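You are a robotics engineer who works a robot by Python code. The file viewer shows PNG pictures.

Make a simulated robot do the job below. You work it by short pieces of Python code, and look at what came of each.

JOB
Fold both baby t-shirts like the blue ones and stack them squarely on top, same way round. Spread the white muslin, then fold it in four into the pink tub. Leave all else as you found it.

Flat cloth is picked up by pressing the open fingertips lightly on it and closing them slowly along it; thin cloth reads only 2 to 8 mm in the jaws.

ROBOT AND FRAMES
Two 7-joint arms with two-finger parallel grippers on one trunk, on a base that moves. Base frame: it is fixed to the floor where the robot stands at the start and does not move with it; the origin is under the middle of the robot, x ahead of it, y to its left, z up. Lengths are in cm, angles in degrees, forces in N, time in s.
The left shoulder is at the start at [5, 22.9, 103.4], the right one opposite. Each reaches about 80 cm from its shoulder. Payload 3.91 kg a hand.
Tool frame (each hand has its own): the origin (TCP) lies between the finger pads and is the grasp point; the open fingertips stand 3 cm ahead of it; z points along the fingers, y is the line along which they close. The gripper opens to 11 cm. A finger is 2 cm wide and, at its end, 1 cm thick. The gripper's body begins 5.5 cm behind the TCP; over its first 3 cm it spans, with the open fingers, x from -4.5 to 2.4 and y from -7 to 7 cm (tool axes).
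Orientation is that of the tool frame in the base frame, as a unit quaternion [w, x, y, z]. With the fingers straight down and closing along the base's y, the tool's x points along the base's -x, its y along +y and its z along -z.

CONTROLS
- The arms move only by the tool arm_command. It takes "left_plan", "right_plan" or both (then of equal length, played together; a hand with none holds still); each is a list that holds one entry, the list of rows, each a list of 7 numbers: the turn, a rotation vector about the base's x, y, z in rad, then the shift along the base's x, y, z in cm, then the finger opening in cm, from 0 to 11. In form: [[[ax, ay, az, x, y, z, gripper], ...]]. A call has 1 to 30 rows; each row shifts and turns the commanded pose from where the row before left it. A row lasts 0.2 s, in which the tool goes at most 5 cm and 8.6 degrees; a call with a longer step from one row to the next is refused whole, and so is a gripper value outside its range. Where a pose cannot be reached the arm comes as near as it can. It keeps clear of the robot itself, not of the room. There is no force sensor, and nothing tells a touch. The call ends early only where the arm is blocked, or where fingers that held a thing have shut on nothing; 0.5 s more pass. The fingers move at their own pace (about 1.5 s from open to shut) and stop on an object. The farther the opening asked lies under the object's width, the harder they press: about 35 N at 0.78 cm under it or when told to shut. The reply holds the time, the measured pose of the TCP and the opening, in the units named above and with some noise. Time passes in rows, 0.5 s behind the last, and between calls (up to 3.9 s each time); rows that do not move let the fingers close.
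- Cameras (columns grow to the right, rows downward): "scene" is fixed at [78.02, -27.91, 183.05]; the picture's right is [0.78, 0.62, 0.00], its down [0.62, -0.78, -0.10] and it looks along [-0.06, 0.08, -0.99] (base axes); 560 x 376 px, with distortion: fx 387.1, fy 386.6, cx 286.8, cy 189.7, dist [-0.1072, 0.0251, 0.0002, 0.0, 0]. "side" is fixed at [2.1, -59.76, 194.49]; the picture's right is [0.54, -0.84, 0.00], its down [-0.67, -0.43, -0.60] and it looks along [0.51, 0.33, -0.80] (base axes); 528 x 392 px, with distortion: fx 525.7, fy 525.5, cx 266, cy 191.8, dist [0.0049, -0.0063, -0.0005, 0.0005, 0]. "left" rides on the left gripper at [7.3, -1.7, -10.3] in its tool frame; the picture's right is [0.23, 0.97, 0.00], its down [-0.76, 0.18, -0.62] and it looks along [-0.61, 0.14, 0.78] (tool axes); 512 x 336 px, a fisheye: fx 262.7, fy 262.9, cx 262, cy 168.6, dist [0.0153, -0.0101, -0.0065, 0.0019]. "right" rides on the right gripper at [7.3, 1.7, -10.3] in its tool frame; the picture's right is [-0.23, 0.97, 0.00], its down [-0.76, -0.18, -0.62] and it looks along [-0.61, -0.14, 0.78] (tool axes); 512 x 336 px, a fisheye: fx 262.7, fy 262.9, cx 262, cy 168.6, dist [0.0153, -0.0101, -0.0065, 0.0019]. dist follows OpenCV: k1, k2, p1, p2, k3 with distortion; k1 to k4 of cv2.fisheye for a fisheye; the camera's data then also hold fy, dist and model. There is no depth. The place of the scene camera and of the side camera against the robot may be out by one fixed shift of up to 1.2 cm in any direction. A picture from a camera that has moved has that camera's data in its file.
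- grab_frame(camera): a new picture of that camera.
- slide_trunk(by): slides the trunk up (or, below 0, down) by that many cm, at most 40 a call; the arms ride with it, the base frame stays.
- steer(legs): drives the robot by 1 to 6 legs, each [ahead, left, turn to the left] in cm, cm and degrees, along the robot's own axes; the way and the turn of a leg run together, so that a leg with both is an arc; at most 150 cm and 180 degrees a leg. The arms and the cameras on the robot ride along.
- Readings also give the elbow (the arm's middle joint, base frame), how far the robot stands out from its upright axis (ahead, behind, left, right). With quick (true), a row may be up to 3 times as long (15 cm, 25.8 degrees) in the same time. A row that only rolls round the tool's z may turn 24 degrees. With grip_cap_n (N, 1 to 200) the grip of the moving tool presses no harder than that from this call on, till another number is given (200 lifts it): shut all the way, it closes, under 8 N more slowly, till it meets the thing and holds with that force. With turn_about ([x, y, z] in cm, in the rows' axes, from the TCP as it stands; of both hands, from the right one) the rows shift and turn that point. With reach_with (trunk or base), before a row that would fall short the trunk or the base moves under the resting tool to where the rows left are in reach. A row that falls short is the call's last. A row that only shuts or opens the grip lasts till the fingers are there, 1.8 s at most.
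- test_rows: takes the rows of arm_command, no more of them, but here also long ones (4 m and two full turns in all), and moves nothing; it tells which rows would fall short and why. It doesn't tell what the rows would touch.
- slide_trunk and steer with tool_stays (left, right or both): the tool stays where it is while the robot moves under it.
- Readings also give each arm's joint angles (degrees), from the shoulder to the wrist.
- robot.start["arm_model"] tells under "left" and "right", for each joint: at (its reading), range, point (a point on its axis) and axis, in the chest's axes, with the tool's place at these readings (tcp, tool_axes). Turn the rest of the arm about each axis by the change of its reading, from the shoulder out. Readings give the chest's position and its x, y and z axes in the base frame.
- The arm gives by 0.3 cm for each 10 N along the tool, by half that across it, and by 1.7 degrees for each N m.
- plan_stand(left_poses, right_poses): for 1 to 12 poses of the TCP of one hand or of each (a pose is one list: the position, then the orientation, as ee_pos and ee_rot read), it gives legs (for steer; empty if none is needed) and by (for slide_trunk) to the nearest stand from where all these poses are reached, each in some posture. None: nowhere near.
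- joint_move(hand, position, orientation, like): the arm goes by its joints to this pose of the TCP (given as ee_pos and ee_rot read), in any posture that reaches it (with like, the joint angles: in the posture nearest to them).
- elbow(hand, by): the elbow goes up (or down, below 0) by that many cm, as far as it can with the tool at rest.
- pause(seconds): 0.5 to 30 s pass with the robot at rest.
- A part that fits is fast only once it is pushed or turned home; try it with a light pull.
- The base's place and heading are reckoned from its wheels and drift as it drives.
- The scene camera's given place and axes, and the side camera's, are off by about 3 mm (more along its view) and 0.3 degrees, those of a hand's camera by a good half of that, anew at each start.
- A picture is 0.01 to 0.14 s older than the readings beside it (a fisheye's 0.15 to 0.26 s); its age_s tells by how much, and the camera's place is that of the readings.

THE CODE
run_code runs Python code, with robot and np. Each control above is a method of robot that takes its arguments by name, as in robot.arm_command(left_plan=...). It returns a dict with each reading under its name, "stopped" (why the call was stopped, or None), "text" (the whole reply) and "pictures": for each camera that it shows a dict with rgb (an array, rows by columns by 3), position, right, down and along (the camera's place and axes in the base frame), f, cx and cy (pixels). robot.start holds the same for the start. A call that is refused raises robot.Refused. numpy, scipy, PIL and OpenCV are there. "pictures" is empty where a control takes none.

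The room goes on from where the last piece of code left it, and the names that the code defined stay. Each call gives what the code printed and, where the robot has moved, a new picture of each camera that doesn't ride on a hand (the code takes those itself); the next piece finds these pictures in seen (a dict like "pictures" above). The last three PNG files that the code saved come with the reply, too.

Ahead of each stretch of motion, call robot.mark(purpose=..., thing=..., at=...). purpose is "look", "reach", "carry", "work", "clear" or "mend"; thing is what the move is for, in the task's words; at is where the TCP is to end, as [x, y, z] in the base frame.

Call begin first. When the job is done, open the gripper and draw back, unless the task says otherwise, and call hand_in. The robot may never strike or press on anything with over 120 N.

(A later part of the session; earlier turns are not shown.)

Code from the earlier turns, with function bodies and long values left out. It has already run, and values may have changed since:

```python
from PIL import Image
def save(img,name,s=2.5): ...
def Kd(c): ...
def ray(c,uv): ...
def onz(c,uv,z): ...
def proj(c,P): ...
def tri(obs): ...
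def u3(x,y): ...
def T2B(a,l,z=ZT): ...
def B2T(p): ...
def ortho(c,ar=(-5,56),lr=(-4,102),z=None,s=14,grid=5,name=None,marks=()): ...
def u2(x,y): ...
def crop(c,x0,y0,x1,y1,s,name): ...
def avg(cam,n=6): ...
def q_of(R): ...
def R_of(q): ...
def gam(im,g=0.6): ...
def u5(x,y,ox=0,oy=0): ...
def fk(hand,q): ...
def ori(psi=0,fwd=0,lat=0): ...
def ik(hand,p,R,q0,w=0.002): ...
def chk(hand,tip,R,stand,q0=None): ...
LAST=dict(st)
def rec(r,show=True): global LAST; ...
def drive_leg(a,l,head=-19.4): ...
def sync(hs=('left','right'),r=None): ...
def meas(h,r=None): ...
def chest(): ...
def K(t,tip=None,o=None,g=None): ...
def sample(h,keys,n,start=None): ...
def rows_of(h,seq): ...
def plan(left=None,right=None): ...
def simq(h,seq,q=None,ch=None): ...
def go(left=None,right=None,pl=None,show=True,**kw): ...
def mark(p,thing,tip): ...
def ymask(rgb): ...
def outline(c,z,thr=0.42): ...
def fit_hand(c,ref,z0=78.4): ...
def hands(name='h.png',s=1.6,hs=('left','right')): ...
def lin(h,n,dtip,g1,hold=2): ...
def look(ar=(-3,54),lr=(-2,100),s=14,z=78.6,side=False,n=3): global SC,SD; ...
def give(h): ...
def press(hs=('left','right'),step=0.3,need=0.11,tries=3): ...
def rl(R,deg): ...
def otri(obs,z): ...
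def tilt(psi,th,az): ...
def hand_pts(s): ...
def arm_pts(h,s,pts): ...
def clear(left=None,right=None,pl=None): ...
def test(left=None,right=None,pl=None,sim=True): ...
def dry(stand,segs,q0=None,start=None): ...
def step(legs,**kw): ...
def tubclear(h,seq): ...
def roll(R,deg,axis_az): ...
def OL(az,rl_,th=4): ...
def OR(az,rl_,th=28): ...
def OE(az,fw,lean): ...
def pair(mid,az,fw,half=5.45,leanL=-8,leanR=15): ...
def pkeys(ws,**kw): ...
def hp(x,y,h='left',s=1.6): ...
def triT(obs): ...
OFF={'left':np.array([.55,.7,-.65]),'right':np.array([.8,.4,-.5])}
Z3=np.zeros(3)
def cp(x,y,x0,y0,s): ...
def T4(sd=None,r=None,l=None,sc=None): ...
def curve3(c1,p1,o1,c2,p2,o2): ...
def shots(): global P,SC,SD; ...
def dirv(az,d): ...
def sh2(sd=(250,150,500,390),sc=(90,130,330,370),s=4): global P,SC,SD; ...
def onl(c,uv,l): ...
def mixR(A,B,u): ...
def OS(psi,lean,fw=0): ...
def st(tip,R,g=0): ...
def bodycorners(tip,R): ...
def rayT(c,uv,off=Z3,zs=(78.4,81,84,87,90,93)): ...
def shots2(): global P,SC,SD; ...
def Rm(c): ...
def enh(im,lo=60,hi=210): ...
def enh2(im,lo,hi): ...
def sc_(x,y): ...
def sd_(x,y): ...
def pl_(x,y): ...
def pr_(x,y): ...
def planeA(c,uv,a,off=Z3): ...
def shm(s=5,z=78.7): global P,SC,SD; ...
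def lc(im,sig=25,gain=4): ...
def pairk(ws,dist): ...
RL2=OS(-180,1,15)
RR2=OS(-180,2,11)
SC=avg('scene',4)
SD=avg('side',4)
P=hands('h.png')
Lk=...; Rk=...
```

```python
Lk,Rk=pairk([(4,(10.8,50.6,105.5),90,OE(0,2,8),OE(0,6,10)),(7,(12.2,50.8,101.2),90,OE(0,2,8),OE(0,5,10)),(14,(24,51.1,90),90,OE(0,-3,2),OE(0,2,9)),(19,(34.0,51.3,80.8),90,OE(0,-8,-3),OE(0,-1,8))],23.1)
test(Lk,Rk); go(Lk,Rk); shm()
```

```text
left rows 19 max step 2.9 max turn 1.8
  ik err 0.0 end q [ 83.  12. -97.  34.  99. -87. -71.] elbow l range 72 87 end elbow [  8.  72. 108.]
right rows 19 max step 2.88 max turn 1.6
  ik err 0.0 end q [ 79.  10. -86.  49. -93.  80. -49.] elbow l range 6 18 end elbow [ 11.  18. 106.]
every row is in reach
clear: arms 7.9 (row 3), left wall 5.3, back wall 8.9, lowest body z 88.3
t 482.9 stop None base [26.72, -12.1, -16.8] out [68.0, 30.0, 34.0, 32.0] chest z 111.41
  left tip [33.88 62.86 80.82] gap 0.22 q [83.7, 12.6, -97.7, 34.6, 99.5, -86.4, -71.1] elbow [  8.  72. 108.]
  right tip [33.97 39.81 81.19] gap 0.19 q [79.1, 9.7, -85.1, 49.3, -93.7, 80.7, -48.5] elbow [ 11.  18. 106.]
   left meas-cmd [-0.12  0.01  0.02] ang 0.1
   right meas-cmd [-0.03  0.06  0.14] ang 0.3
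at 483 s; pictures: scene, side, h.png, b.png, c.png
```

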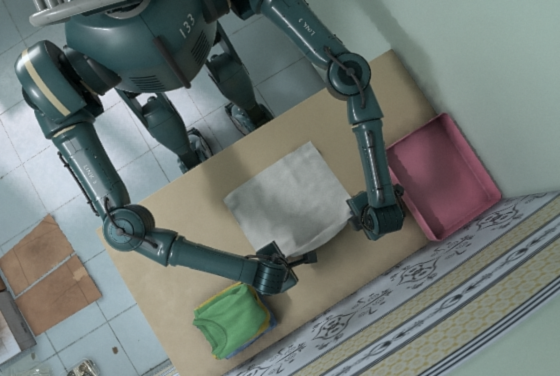

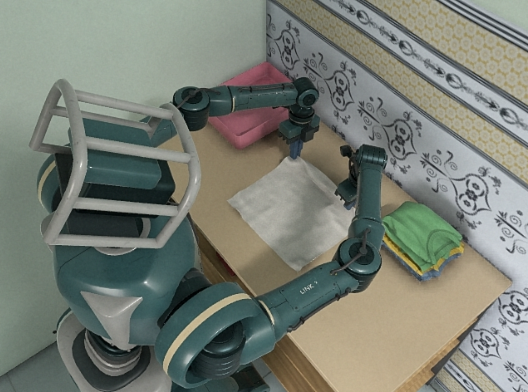

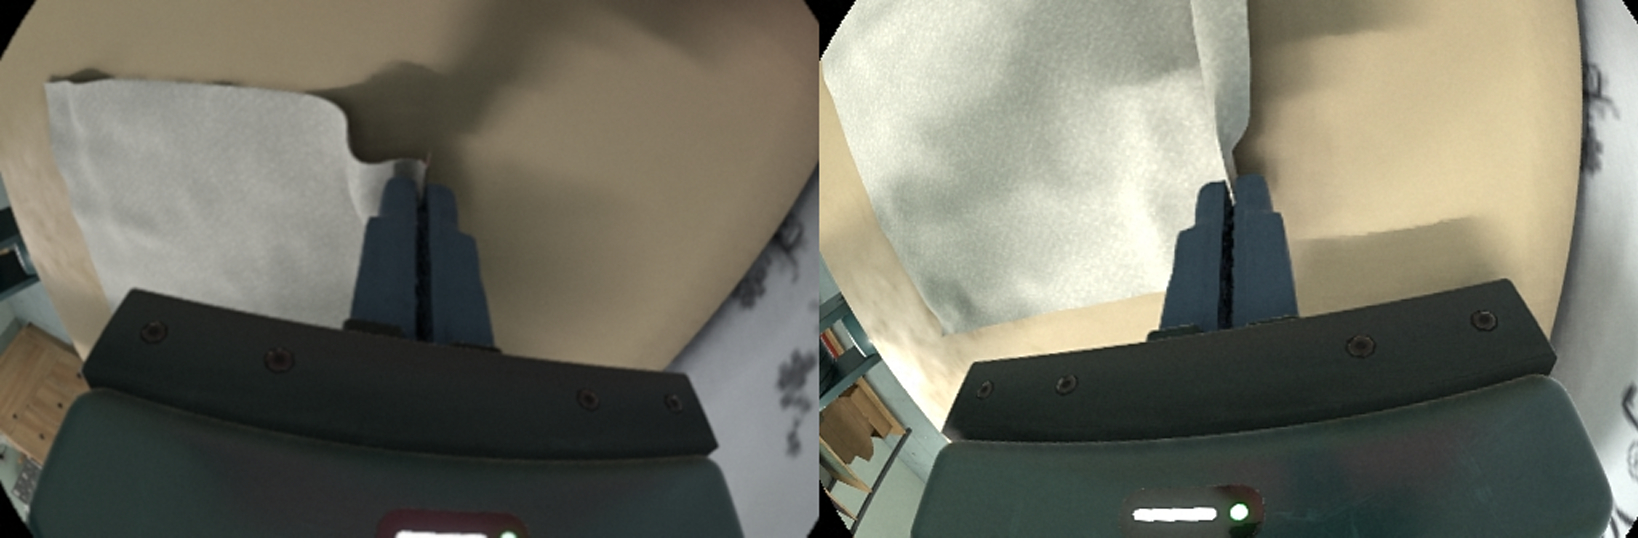

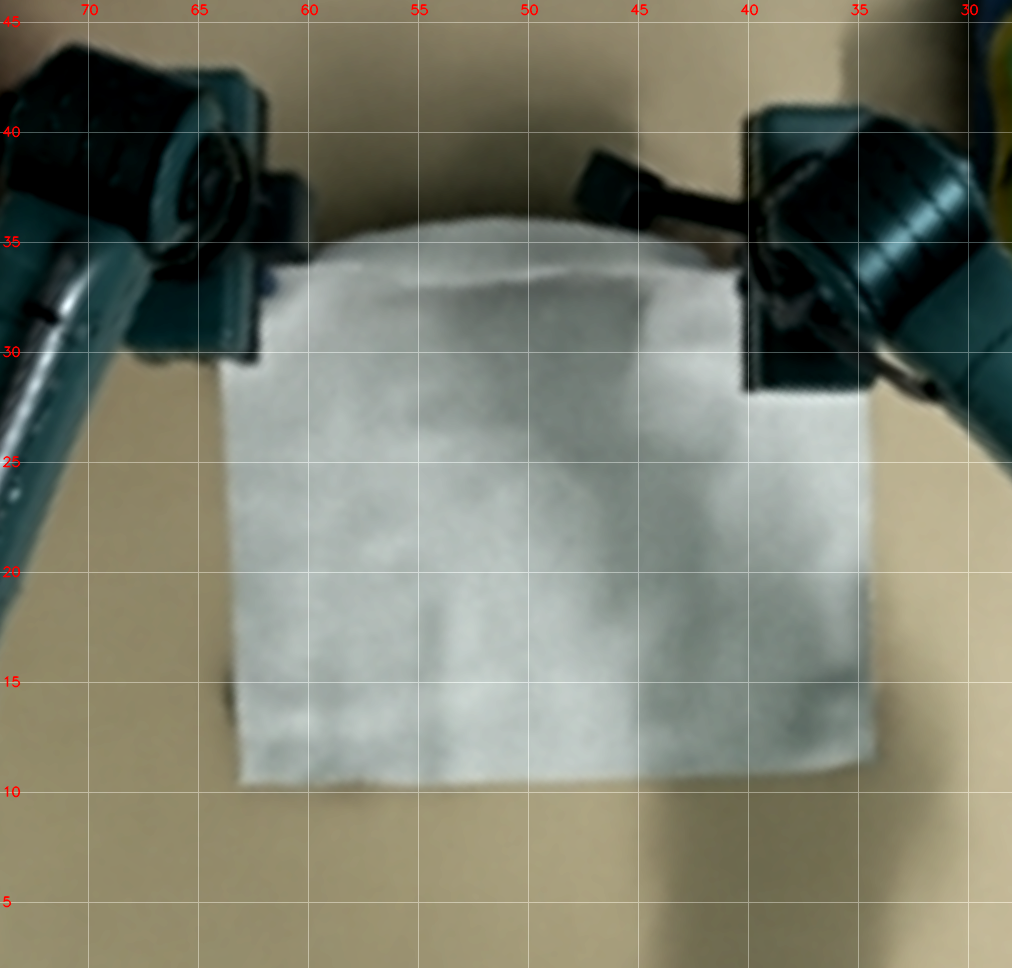

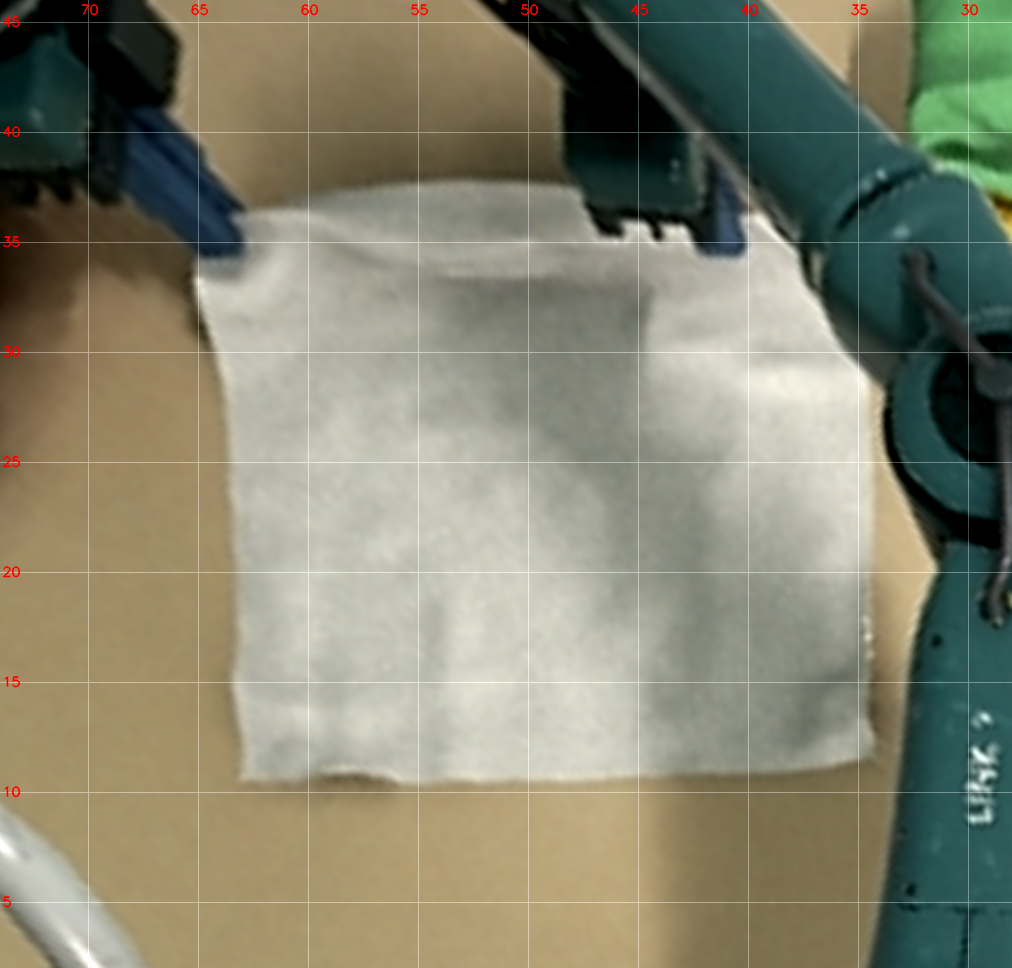

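```python
c0,R0=chest(); print(c0)
def reach(h,tip,R,cz,ca=None):
    c=c0.copy(); c[2]=cz
    if ca is not None: c[0]=ca
    q,e=ik(h,R0.T@(np.array(tip)-3*R[:,2]-c),R0.T@R,np.array(LAST[h+'_joint angles'],float)); return round(e,2),int(q[3])
for cz in (111.4,107,103,100):
    print(cz,[ (a,ln,reach('right',(a,37.3,77.9),OE(0,0,ln),cz)) for a in (37,38,39) for ln in (5,15)], [reach('left',(a,62.8,77.7),OE(0,0,0),cz) for a in (38,39)])
print(LAST['trunk travel left (down, up)'])
```

```text
[-25.70053957  42.63392037 111.41      ]
111.4 [(37, 5, (np.float64(0.0), 31)), (37, 15, (np.float64(0.0), 37)), (38, 5, (np.float64(0.0), 20)), (38, 15, (np.float64(0.0), 29)), (39, 5, (np.float64(0.43), 7)), (39, 15, (np.float64(0.01), 15))] [(np.float64(0.0), 15), (np.float64(0.6), 7)]
107 [(37, 5, (np.float64(0.0), 36)), (37, 15, (np.float64(0.0), 42)), (38, 5, (np.float64(0.0), 28)), (38, 15, (np.float64(0.0), 35)), (39, 5, (np.float64(0.01), 14)), (39, 15, (np.float64(0.0), 26))] [(np.float64(0.0), 26), (np.float64(0.11), 7)]
103 [(37, 5, (np.float64(0.0), 39)), (37, 15, (np.float64(0.0), 44)), (38, 5, (np.float64(0.0), 32)), (38, 15, (np.float64(0.0), 38)), (39, 5, (np.float64(0.0), 21)), (39, 15, (np.float64(0.0), 30))] [(np.float64(0.0), 30), (np.float64(0.0), 16)]
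100 [(37, 5, (np.float64(0.0), 40)), (37, 15, (np.float64(0.0), 45)), (38, 5, (np.float64(0.0), 32)), (38, 15, (np.float64(0.0), 39)), (39, 5, (np.float64(0.0), 22)), (39, 15, (np.float64(0.0), 31))] [(np.float64(0.0), 31), (np.float64(0.0), 18)]
[-33.4, 16.9]
at 483 s; pictures: none, as the robot has not moved
```

```python
mark('clear','white muslin',(37.5,50,85))
Lk=[K(2,(35.4,62.85,79.7),OE(0,-6,-3),0),K(6,(36.4,62.85,79.7),OE(0,-3,-3),3.0),K(9,(37.3,62.8,84.5),OE(0,0,-1),3.0)]
Rk=[K(2,(35.4,39.75,80.0),OE(0,-1,8),0),K(6,(36.4,39.75,80.0),OE(0,0,8),3.0),K(9,(37.3,39,84.8),OE(0,1,8),3.0)]
test(Lk,Rk); go(Lk,Rk); shm()
```

```text
left rows 9 max step 2.28 max turn 1.2
  ik err 0.0 end q [ 88.  12. -98.  35.  97. -83. -70.] elbow l range 70 72 end elbow [  9.  72. 110.]
right rows 9 max step 2.31 max turn 0.3
  ik err 0.0 end q [ 83.   6. -84.  38. -93.  83. -56.] elbow l range 19 21 end elbow [ 11.  20. 108.]
every row is in reach
clear: arms 11.2 (row 6), left wall 20.4, back wall 7.4, lowest body z 87.4
t 486.4 stop None base [26.72, -12.1, -16.8] out [70.0, 30.0, 34.0, 30.0] chest z 111.6
  left tip [37.19 62.81 84.42] gap 2.97 q [87.8, 12.6, -99.4, 36.2, 98.0, -82.0, -69.5] elbow [  9.  72. 110.]
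  right tip [37.3  39.11 84.86] gap 3.02 q [83.1, 5.2, -83.9, 37.5, -92.5, 82.7, -55.6] elbow [ 11.  21. 108.]
   left meas-cmd [-0.11  0.01 -0.08] ang 0.3
   right meas-cmd [0.   0.11 0.06] ang 0.3
at 486 s; pictures: scene, side, h.png, b.png, c.png
```

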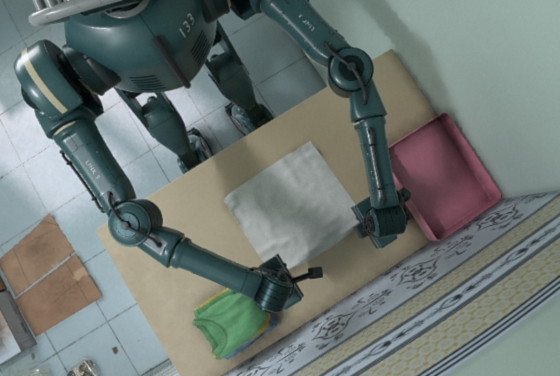

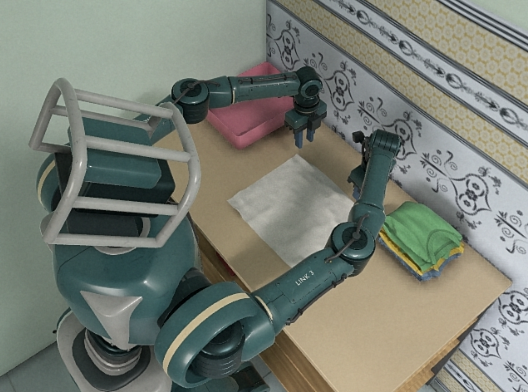

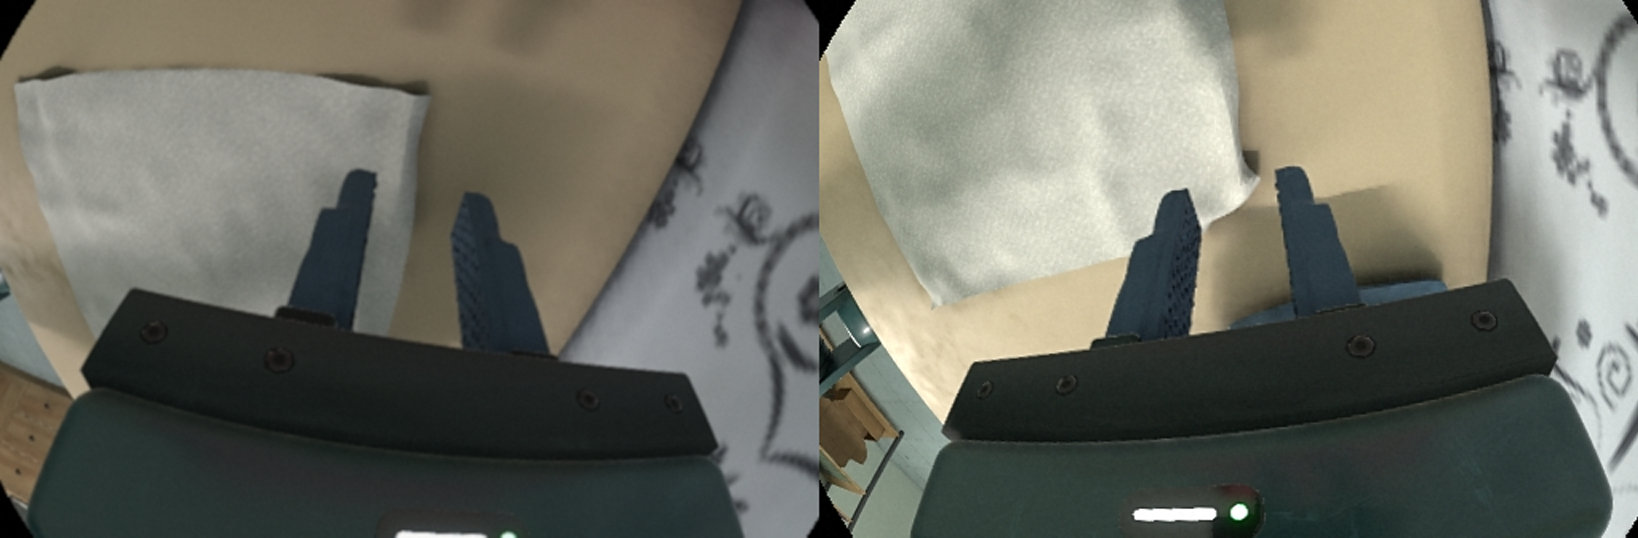

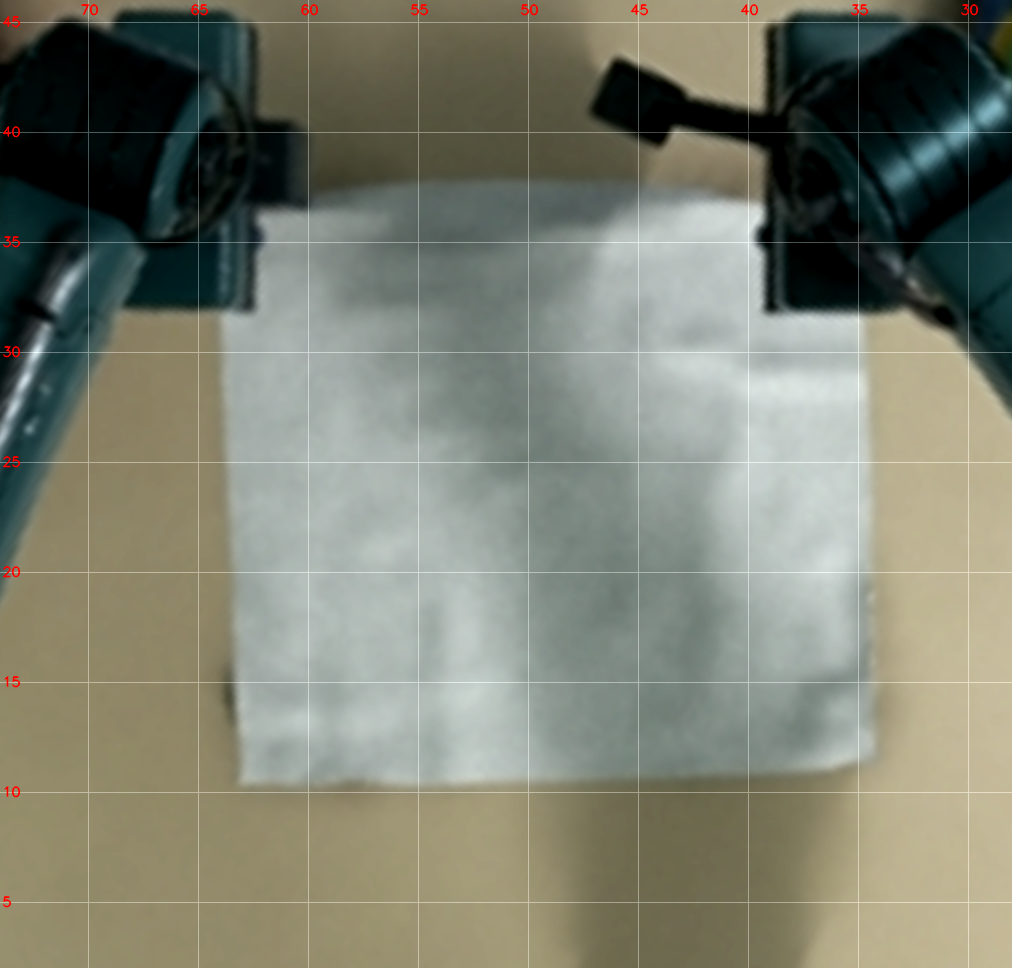

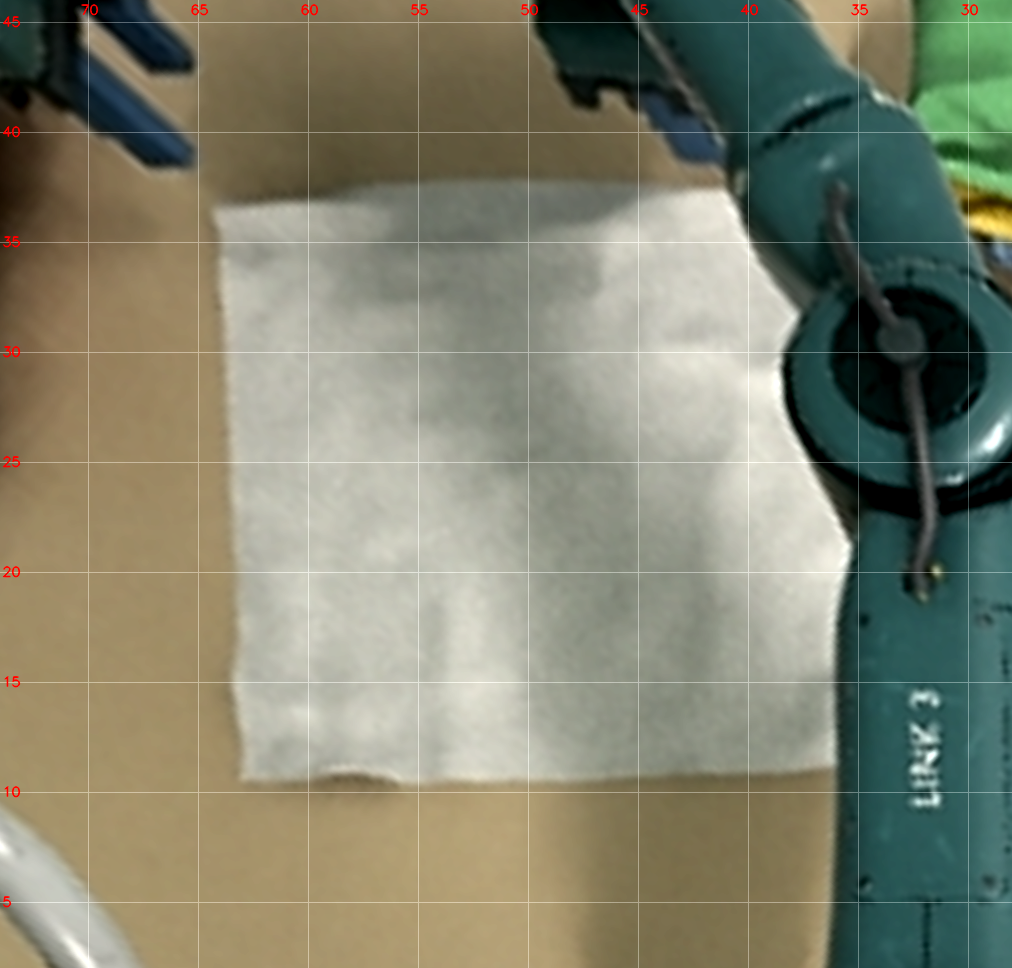

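```python
robot.pause(seconds=1.5)
PL=avg('left',4); PR=avg('right',4)
Image.fromarray(enh(ortho(PL,(26,44),(52,72),z=77.7,s=45,grid=2),50,220)).save('a.png'); Image.fromarray(enh(ortho(PR,(26,44),(28,48),z=77.9,s=45,grid=2),70,255)).save('b.png')
print('near-left L',B2T(onz(PL,hp(17,82),77.7)[0]).round(1),'near-right R',B2T(onz(PR,hp(937,306,'right'),77.9)[0]).round(1))
Image.fromarray(enh(crop(PR,200,50,320,170,8,'c.png'),90,255)).save('c.png')
```

```text
near-left L [10.4 63.4 77.7] near-right R [12.5 34.2 77.9]
at 488 s; pictures: scene, side, a.png, b.png, c.png
```

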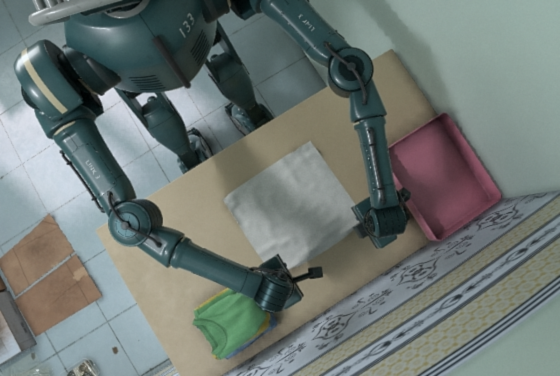

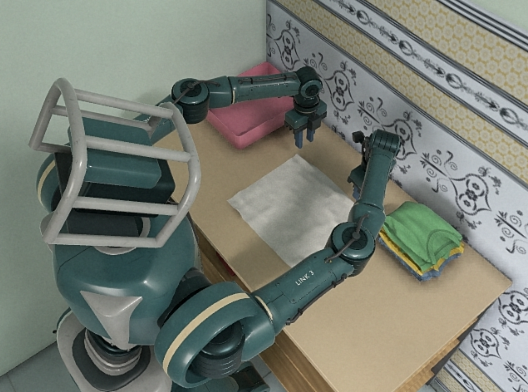

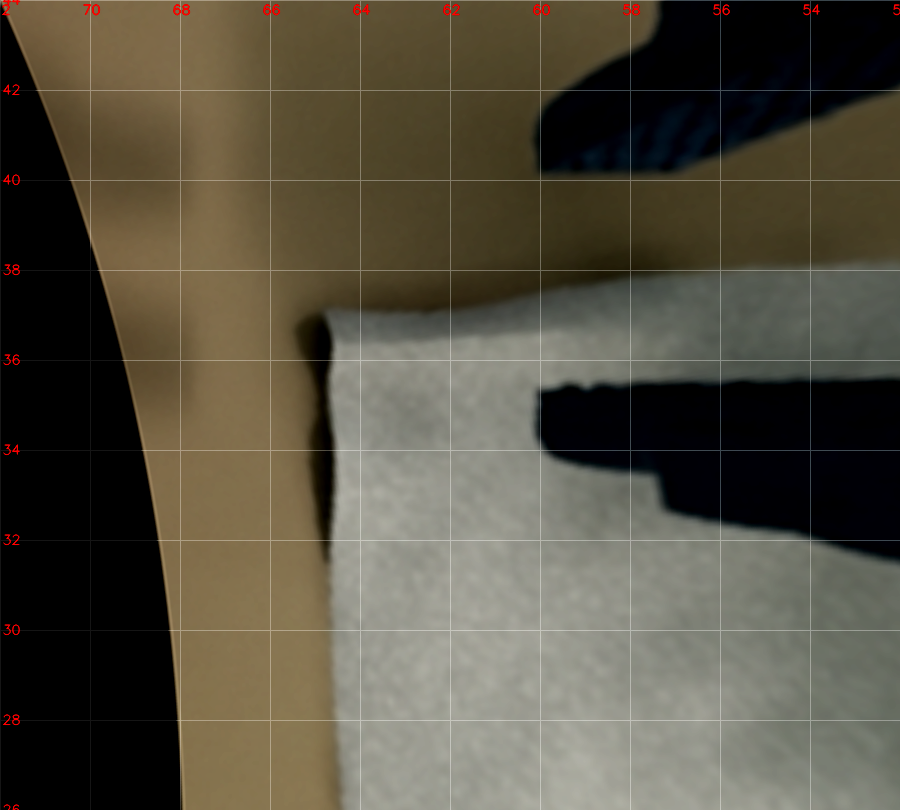

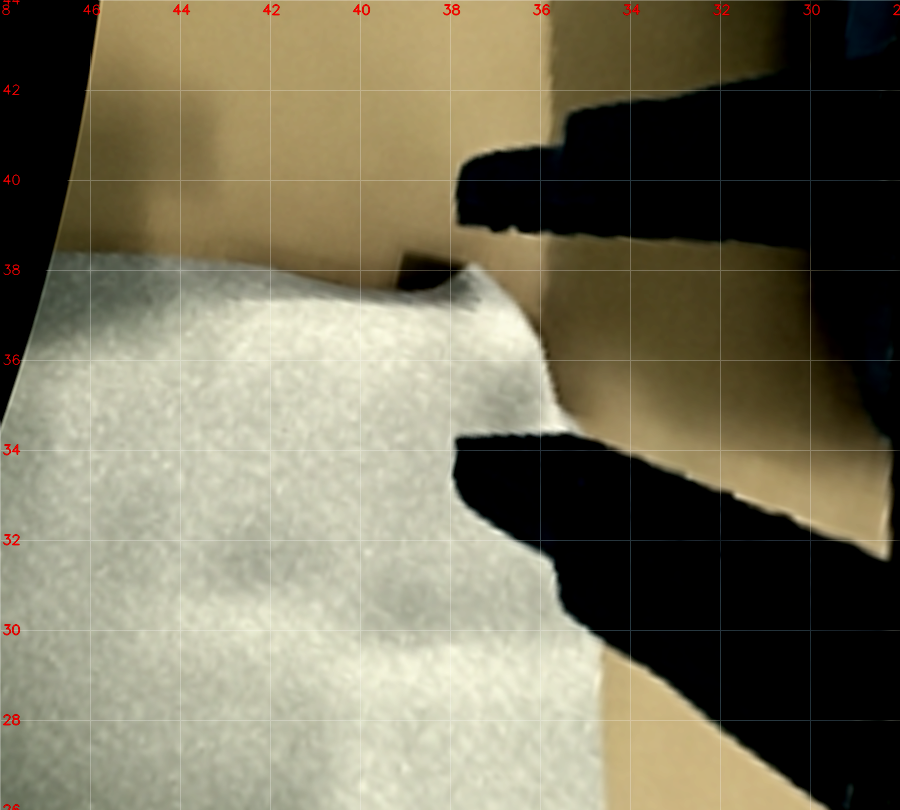

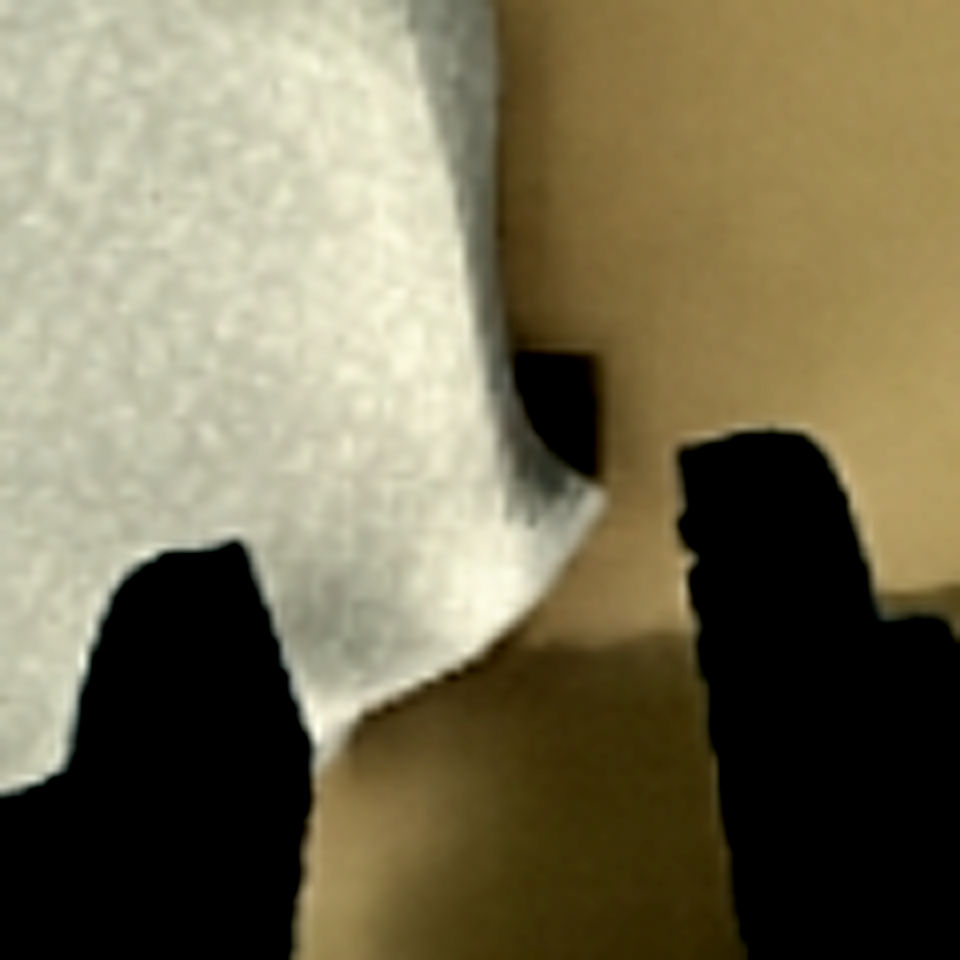

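```python
RL3=OE(0,-2,-2); RR3=OE(0,-2,7)
mark('reach','white muslin, far corners',(36.6,50,78))
Lk=[K(5,(36.35,63.2,77.85),RL3,2.6)]; Rk=[K(5,(37.0,38.3,78.2),RR3,2.6)]
test(Lk,Rk); go(Lk,Rk)
press(('left','right'),step=0.2,need=0.1,tries=4)
P=hands('a.png')
mark('work','white muslin: first fold',(13,50,80))
go(pl={'left':lin('left',5,(-0.9,0,0.05),0,2),'right':lin('right',5,(-0.9,0,0.05),0,2)})
go([K(3,(33.8,63.1,81.8),OE(0,3,0))],[K(3,(34.5,38.3,82.1),OE(0,3,7))])
P=hands('h.png')
```

```text
left rows 5 max step 1.67 max turn 0.4
  ik err 0.0 end q [  81.   10. -100.   29.   98.  -78.  -74.] elbow l range 70 72 end elbow [  9.  70. 106.]
right rows 5 max step 1.64 max turn 0.6
  ik err 0.0 end q [ 78.  -1. -85.  23. -93.  79. -64.] elbow l range 21 24 end elbow [ 11.  24. 105.]
every row is in reach
clear: arms 11.6 (row 0), left wall 20.5, back wall 7.2, lowest body z 86.0
t 489.4 stop None base [26.72, -12.1, -16.8] out [69.0, 30.0, 32.0, 30.0] chest z 111.6
  left tip [36.24 63.09 77.72] gap 2.67 q [80.6, 10.1, -98.2, 29.7, 96.5, -78.4, -73.4] elbow [  8.  71. 106.]
  right tip [36.93 38.34 78.23] gap 2.73 q [77.7, -0.7, -84.9, 23.8, -92.6, 79.4, -63.6] elbow [ 10.  24. 105.]
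   left meas-cmd [-0.11 -0.11 -0.13] ang 0.2
   right meas-cmd [-0.07  0.04  0.03] ang 0.2
{'left': (0.18, array([36.25, 63.17, 77.63])), 'right': (0.13, array([36.95, 38.35, 77.93]))}
t 492.8 stop None base [26.72, -12.09, -16.8] out [68.0, 30.0, 34.0, 30.0] chest z 111.6
  left tip [35.38 63.17 77.67] gap 0.41 q [80.8, 13.5, -98.3, 36.7, 95.6, -77.7, -69.8] elbow [  8.  73. 106.]
  right tip [36.01 38.37 78.01] gap 0.21 q [77.0, 3.4, -85.4, 32.5, -93.0, 79.0, -58.9] elbow [ 11.  22. 105.]
   left meas-cmd [-0.07 -0.03  0.17] ang 0.2
   right meas-cmd [-0.09  0.07  0.16] ang 0.2
t 493.9 stop None base [26.72, -12.09, -16.8] out [66.0, 30.0, 40.0, 35.0] chest z 111.48
  left tip [33.71 63.06 81.75] gap 0.19 q [87.9, 23.2, -102.4, 59.3, 93.7, -75.1, -56.7] elbow [  7.  78. 110.]
  right tip [34.36 38.31 82.21] gap 0.21 q [80.2, 13.9, -86.2, 56.4, -95.9, 79.0, -45.3] elbow [ 11.  16. 106.]
   left meas-cmd [-0.09 -0.04 -0.05] ang 0.3
   right meas-cmd [-0.14  0.01  0.11] ang 0.2
at 494 s; pictures: scene, side, a.png, h.png
```

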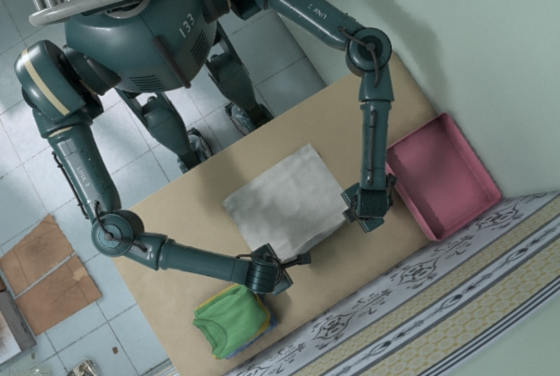

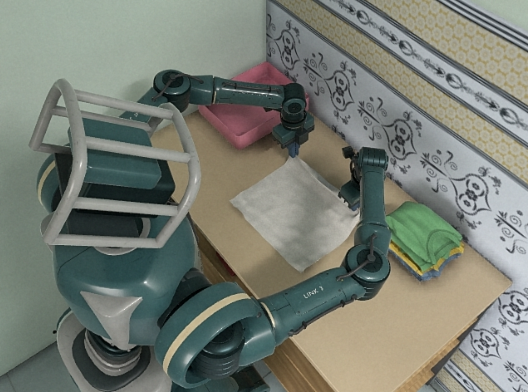

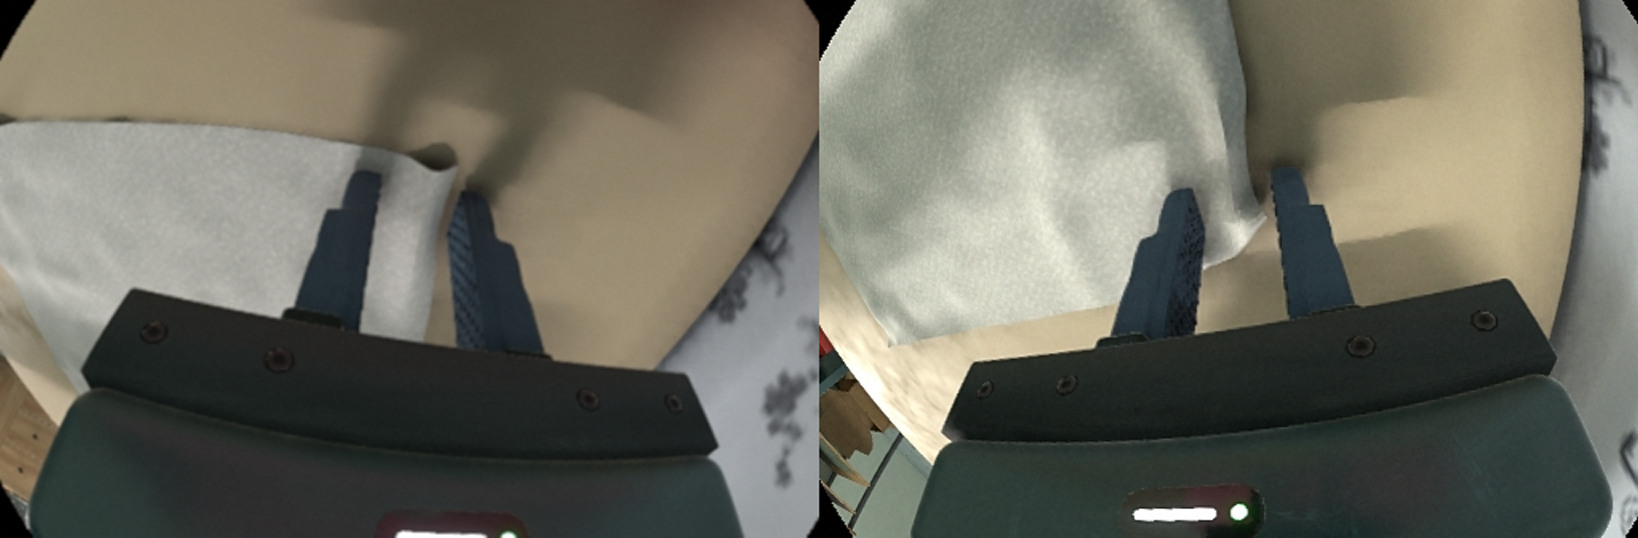

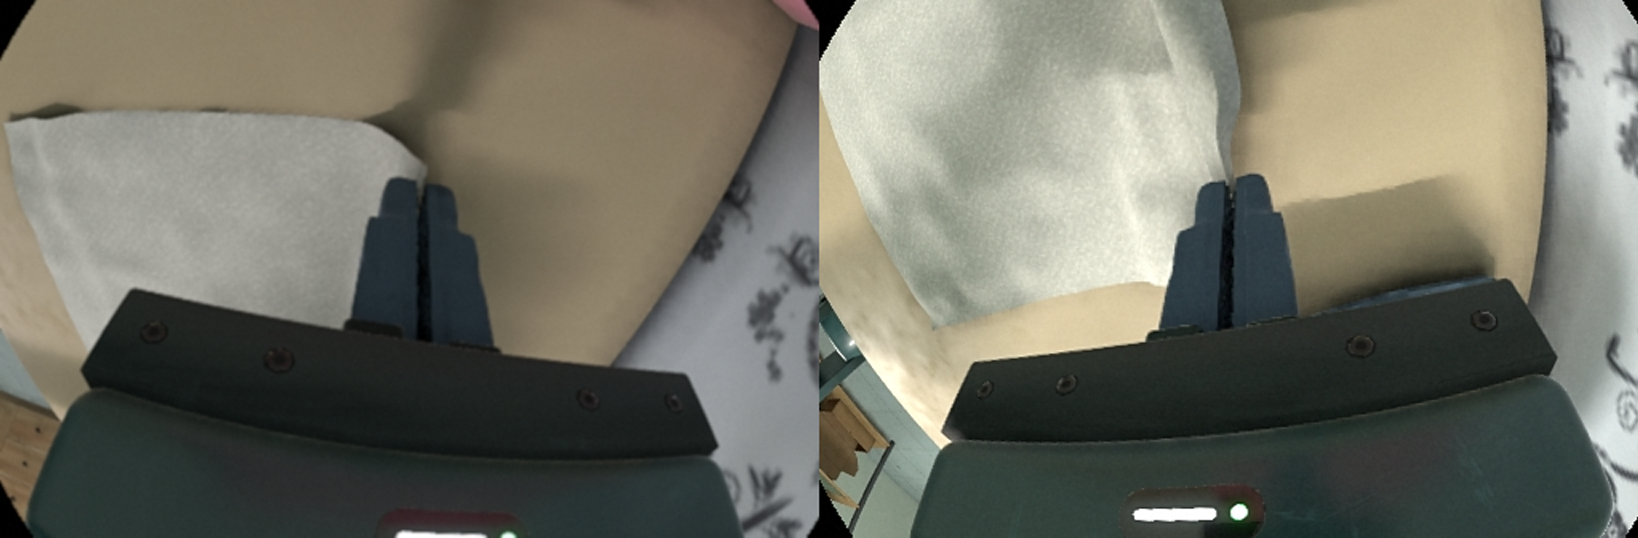

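```python
Lk=[K(3,(30,62.9,86),OE(0,10,2)),K(6,(24,62.7,87.6),OE(0,20,5)),K(10,(16.8,62.3,84),OE(0,32,10))]
Rk=[K(3,(30.6,38.1,86.3),OE(0,10,7)),K(6,(24.6,37.9,87.9),OE(0,20,7)),K(10,(17.5,37.6,84.3),OE(0,32,7))]
test(Lk,Rk); go(Lk,Rk); shm()
```

```text
left rows 10 max step 2.46 max turn 3.5
  ik err 0.0 end q [  93.   43. -113.  130.   45.  -83.    6.] elbow l range 79 87 end elbow [  1.  87. 112.]
right rows 10 max step 2.43 max turn 3.3
  ik err 0.0 end q [  77.   35.  -96.  127. -139.   83.    7.] elbow l range 5 14 end elbow [  7.   5. 105.]
every row is in reach
clear: arms 8.4 (row 9), left wall 5.1, back wall 12.2, lowest body z 87.4
t 497.6 stop None base [26.72, -12.1, -16.8] out [44.0, 30.0, 49.0, 45.0] chest z 111.58
  left tip [16.72 62.22 83.99] gap 0.19 q [94.3, 42.5, -115.2, 129.9, 45.3, -81.7, 6.7] elbow [  1.  86. 113.]
  right tip [17.4  37.7  84.35] gap 0.21 q [79.4, 34.7, -98.0, 127.0, -138.4, 81.6, 8.6] elbow [  7.   5. 106.]
   left meas-cmd [-0.08 -0.08 -0.01] ang 0.2
   right meas-cmd [-0.1   0.1   0.05] ang 0.1
at 498 s; pictures: scene, side, h.png, b.png, c.png
```

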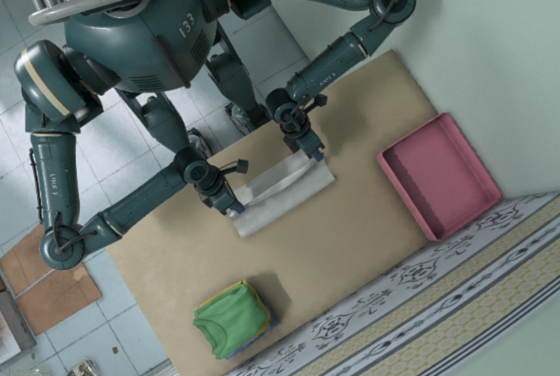

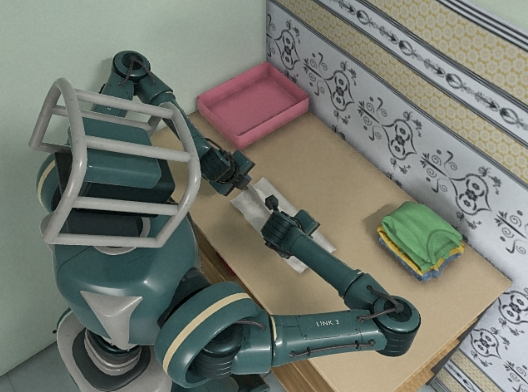

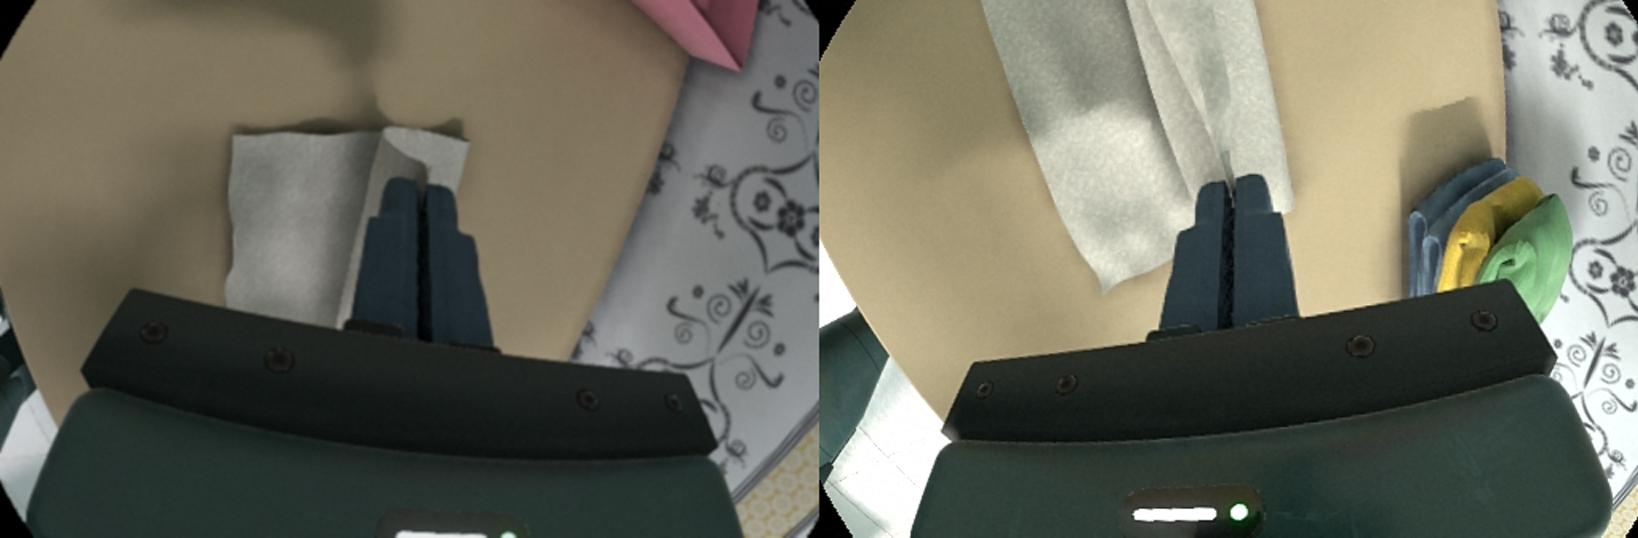

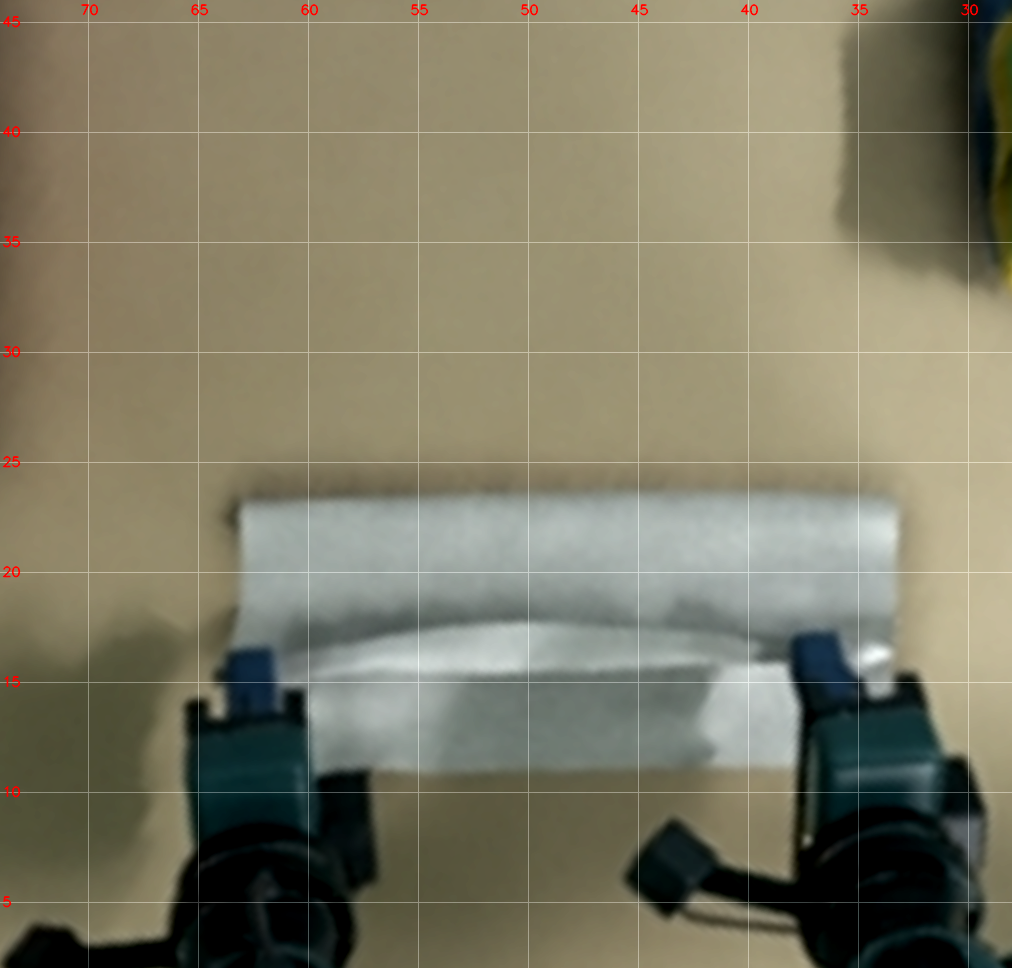

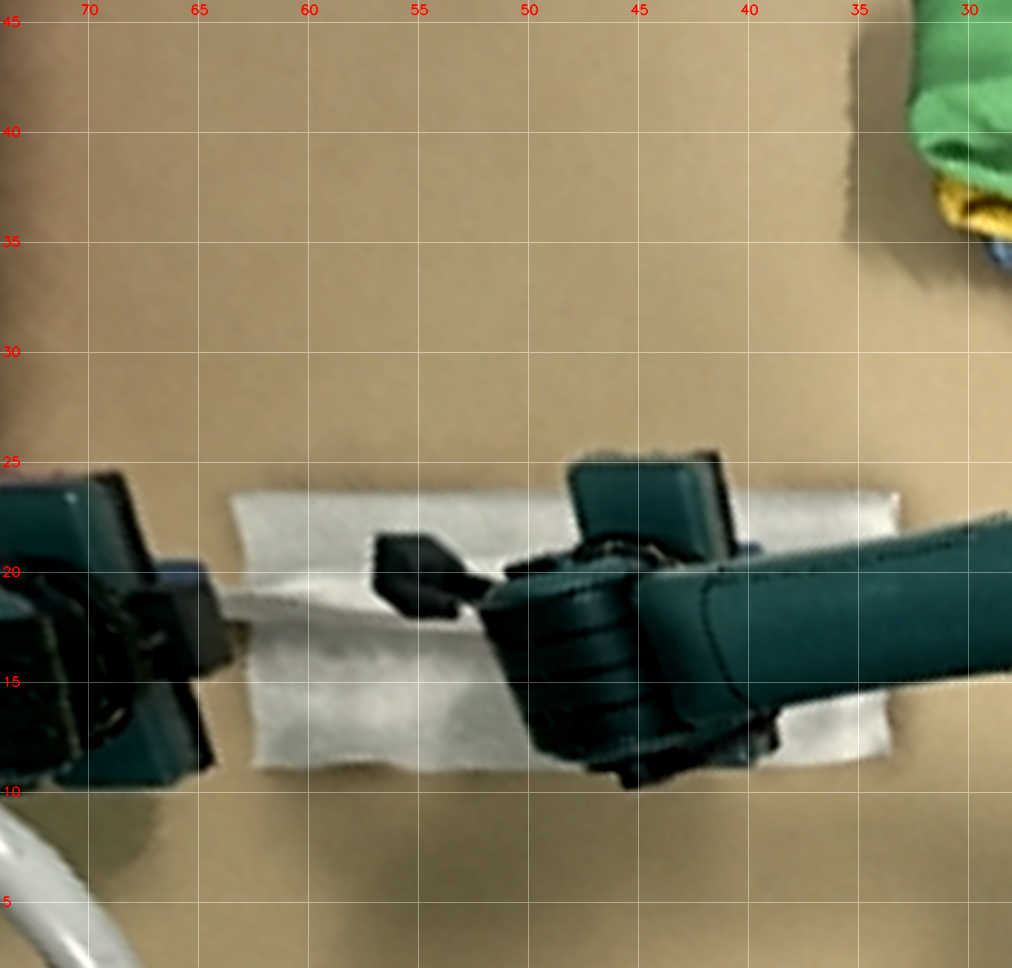

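```python
Lk=[K(3,(13.9,62.0,80.0),OE(0,36,13)),K(7,(13.5,62.0,80.1),OE(0,36,13),3.0),K(9,(11.6,61.9,82),OE(0,33,13),3.0),K(11,(12,61.5,85.5),OE(0,24,11),3.0)]
Rk=[K(3,(14.3,37.4,80.3),OE(0,36,7)),K(7,(13.9,37.4,80.4),OE(0,36,7),3.0),K(9,(12,37.3,82.3),OE(0,33,7),3.0),K(11,(12,37.3,85.8),OE(0,26,7),3.0)]
test(Lk,Rk)
```

```text
left rows 11 max step 2.37 max turn 4.6
  ik err 0.0 end q [  95.   42. -110.  135.   57.  -88.    6.] elbow l range 85 86 end elbow [  1.  86. 113.]
right rows 11 max step 2.45 max turn 3.5
  ik err 0.0 end q [  79.   35.  -94.  135. -130.   87.   12.] elbow l range 5 6 end elbow [  7.   5. 107.]
every row is in reach
clear: arms 7.1 (row 8), left wall 5.8, back wall 34.6, lowest body z 82.5
at 498 s; pictures: scene, side
```

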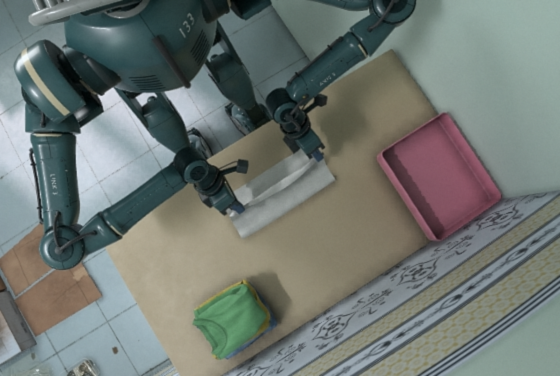

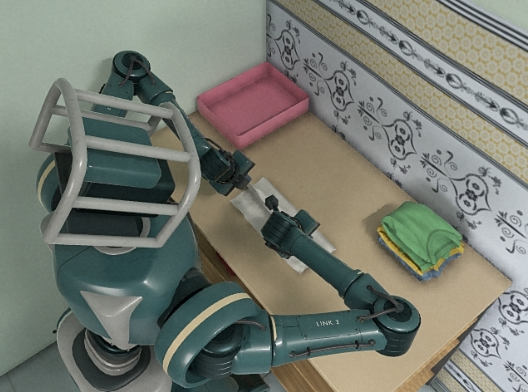

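```python
go(Lk,Rk); shm()
```

```text
t 500.5 stop None base [26.72, -12.09, -16.8] out [41.0, 30.0, 49.0, 45.0] chest z 111.4
  left tip [11.95 61.43 85.49] gap 2.99 q [96.1, 42.2, -110.7, 135.0, 57.9, -87.1, 6.4] elbow [  1.  86. 113.]
  right tip [11.93 37.36 85.85] gap 3.05 q [80.2, 35.0, -94.6, 134.9, -129.9, 87.6, 12.3] elbow [  7.   5. 107.]
   left meas-cmd [-0.05 -0.07 -0.01] ang 0.4
   right meas-cmd [-0.07  0.06  0.05] ang 0.1
at 500 s; pictures: scene, side, h.png, b.png, c.png
```

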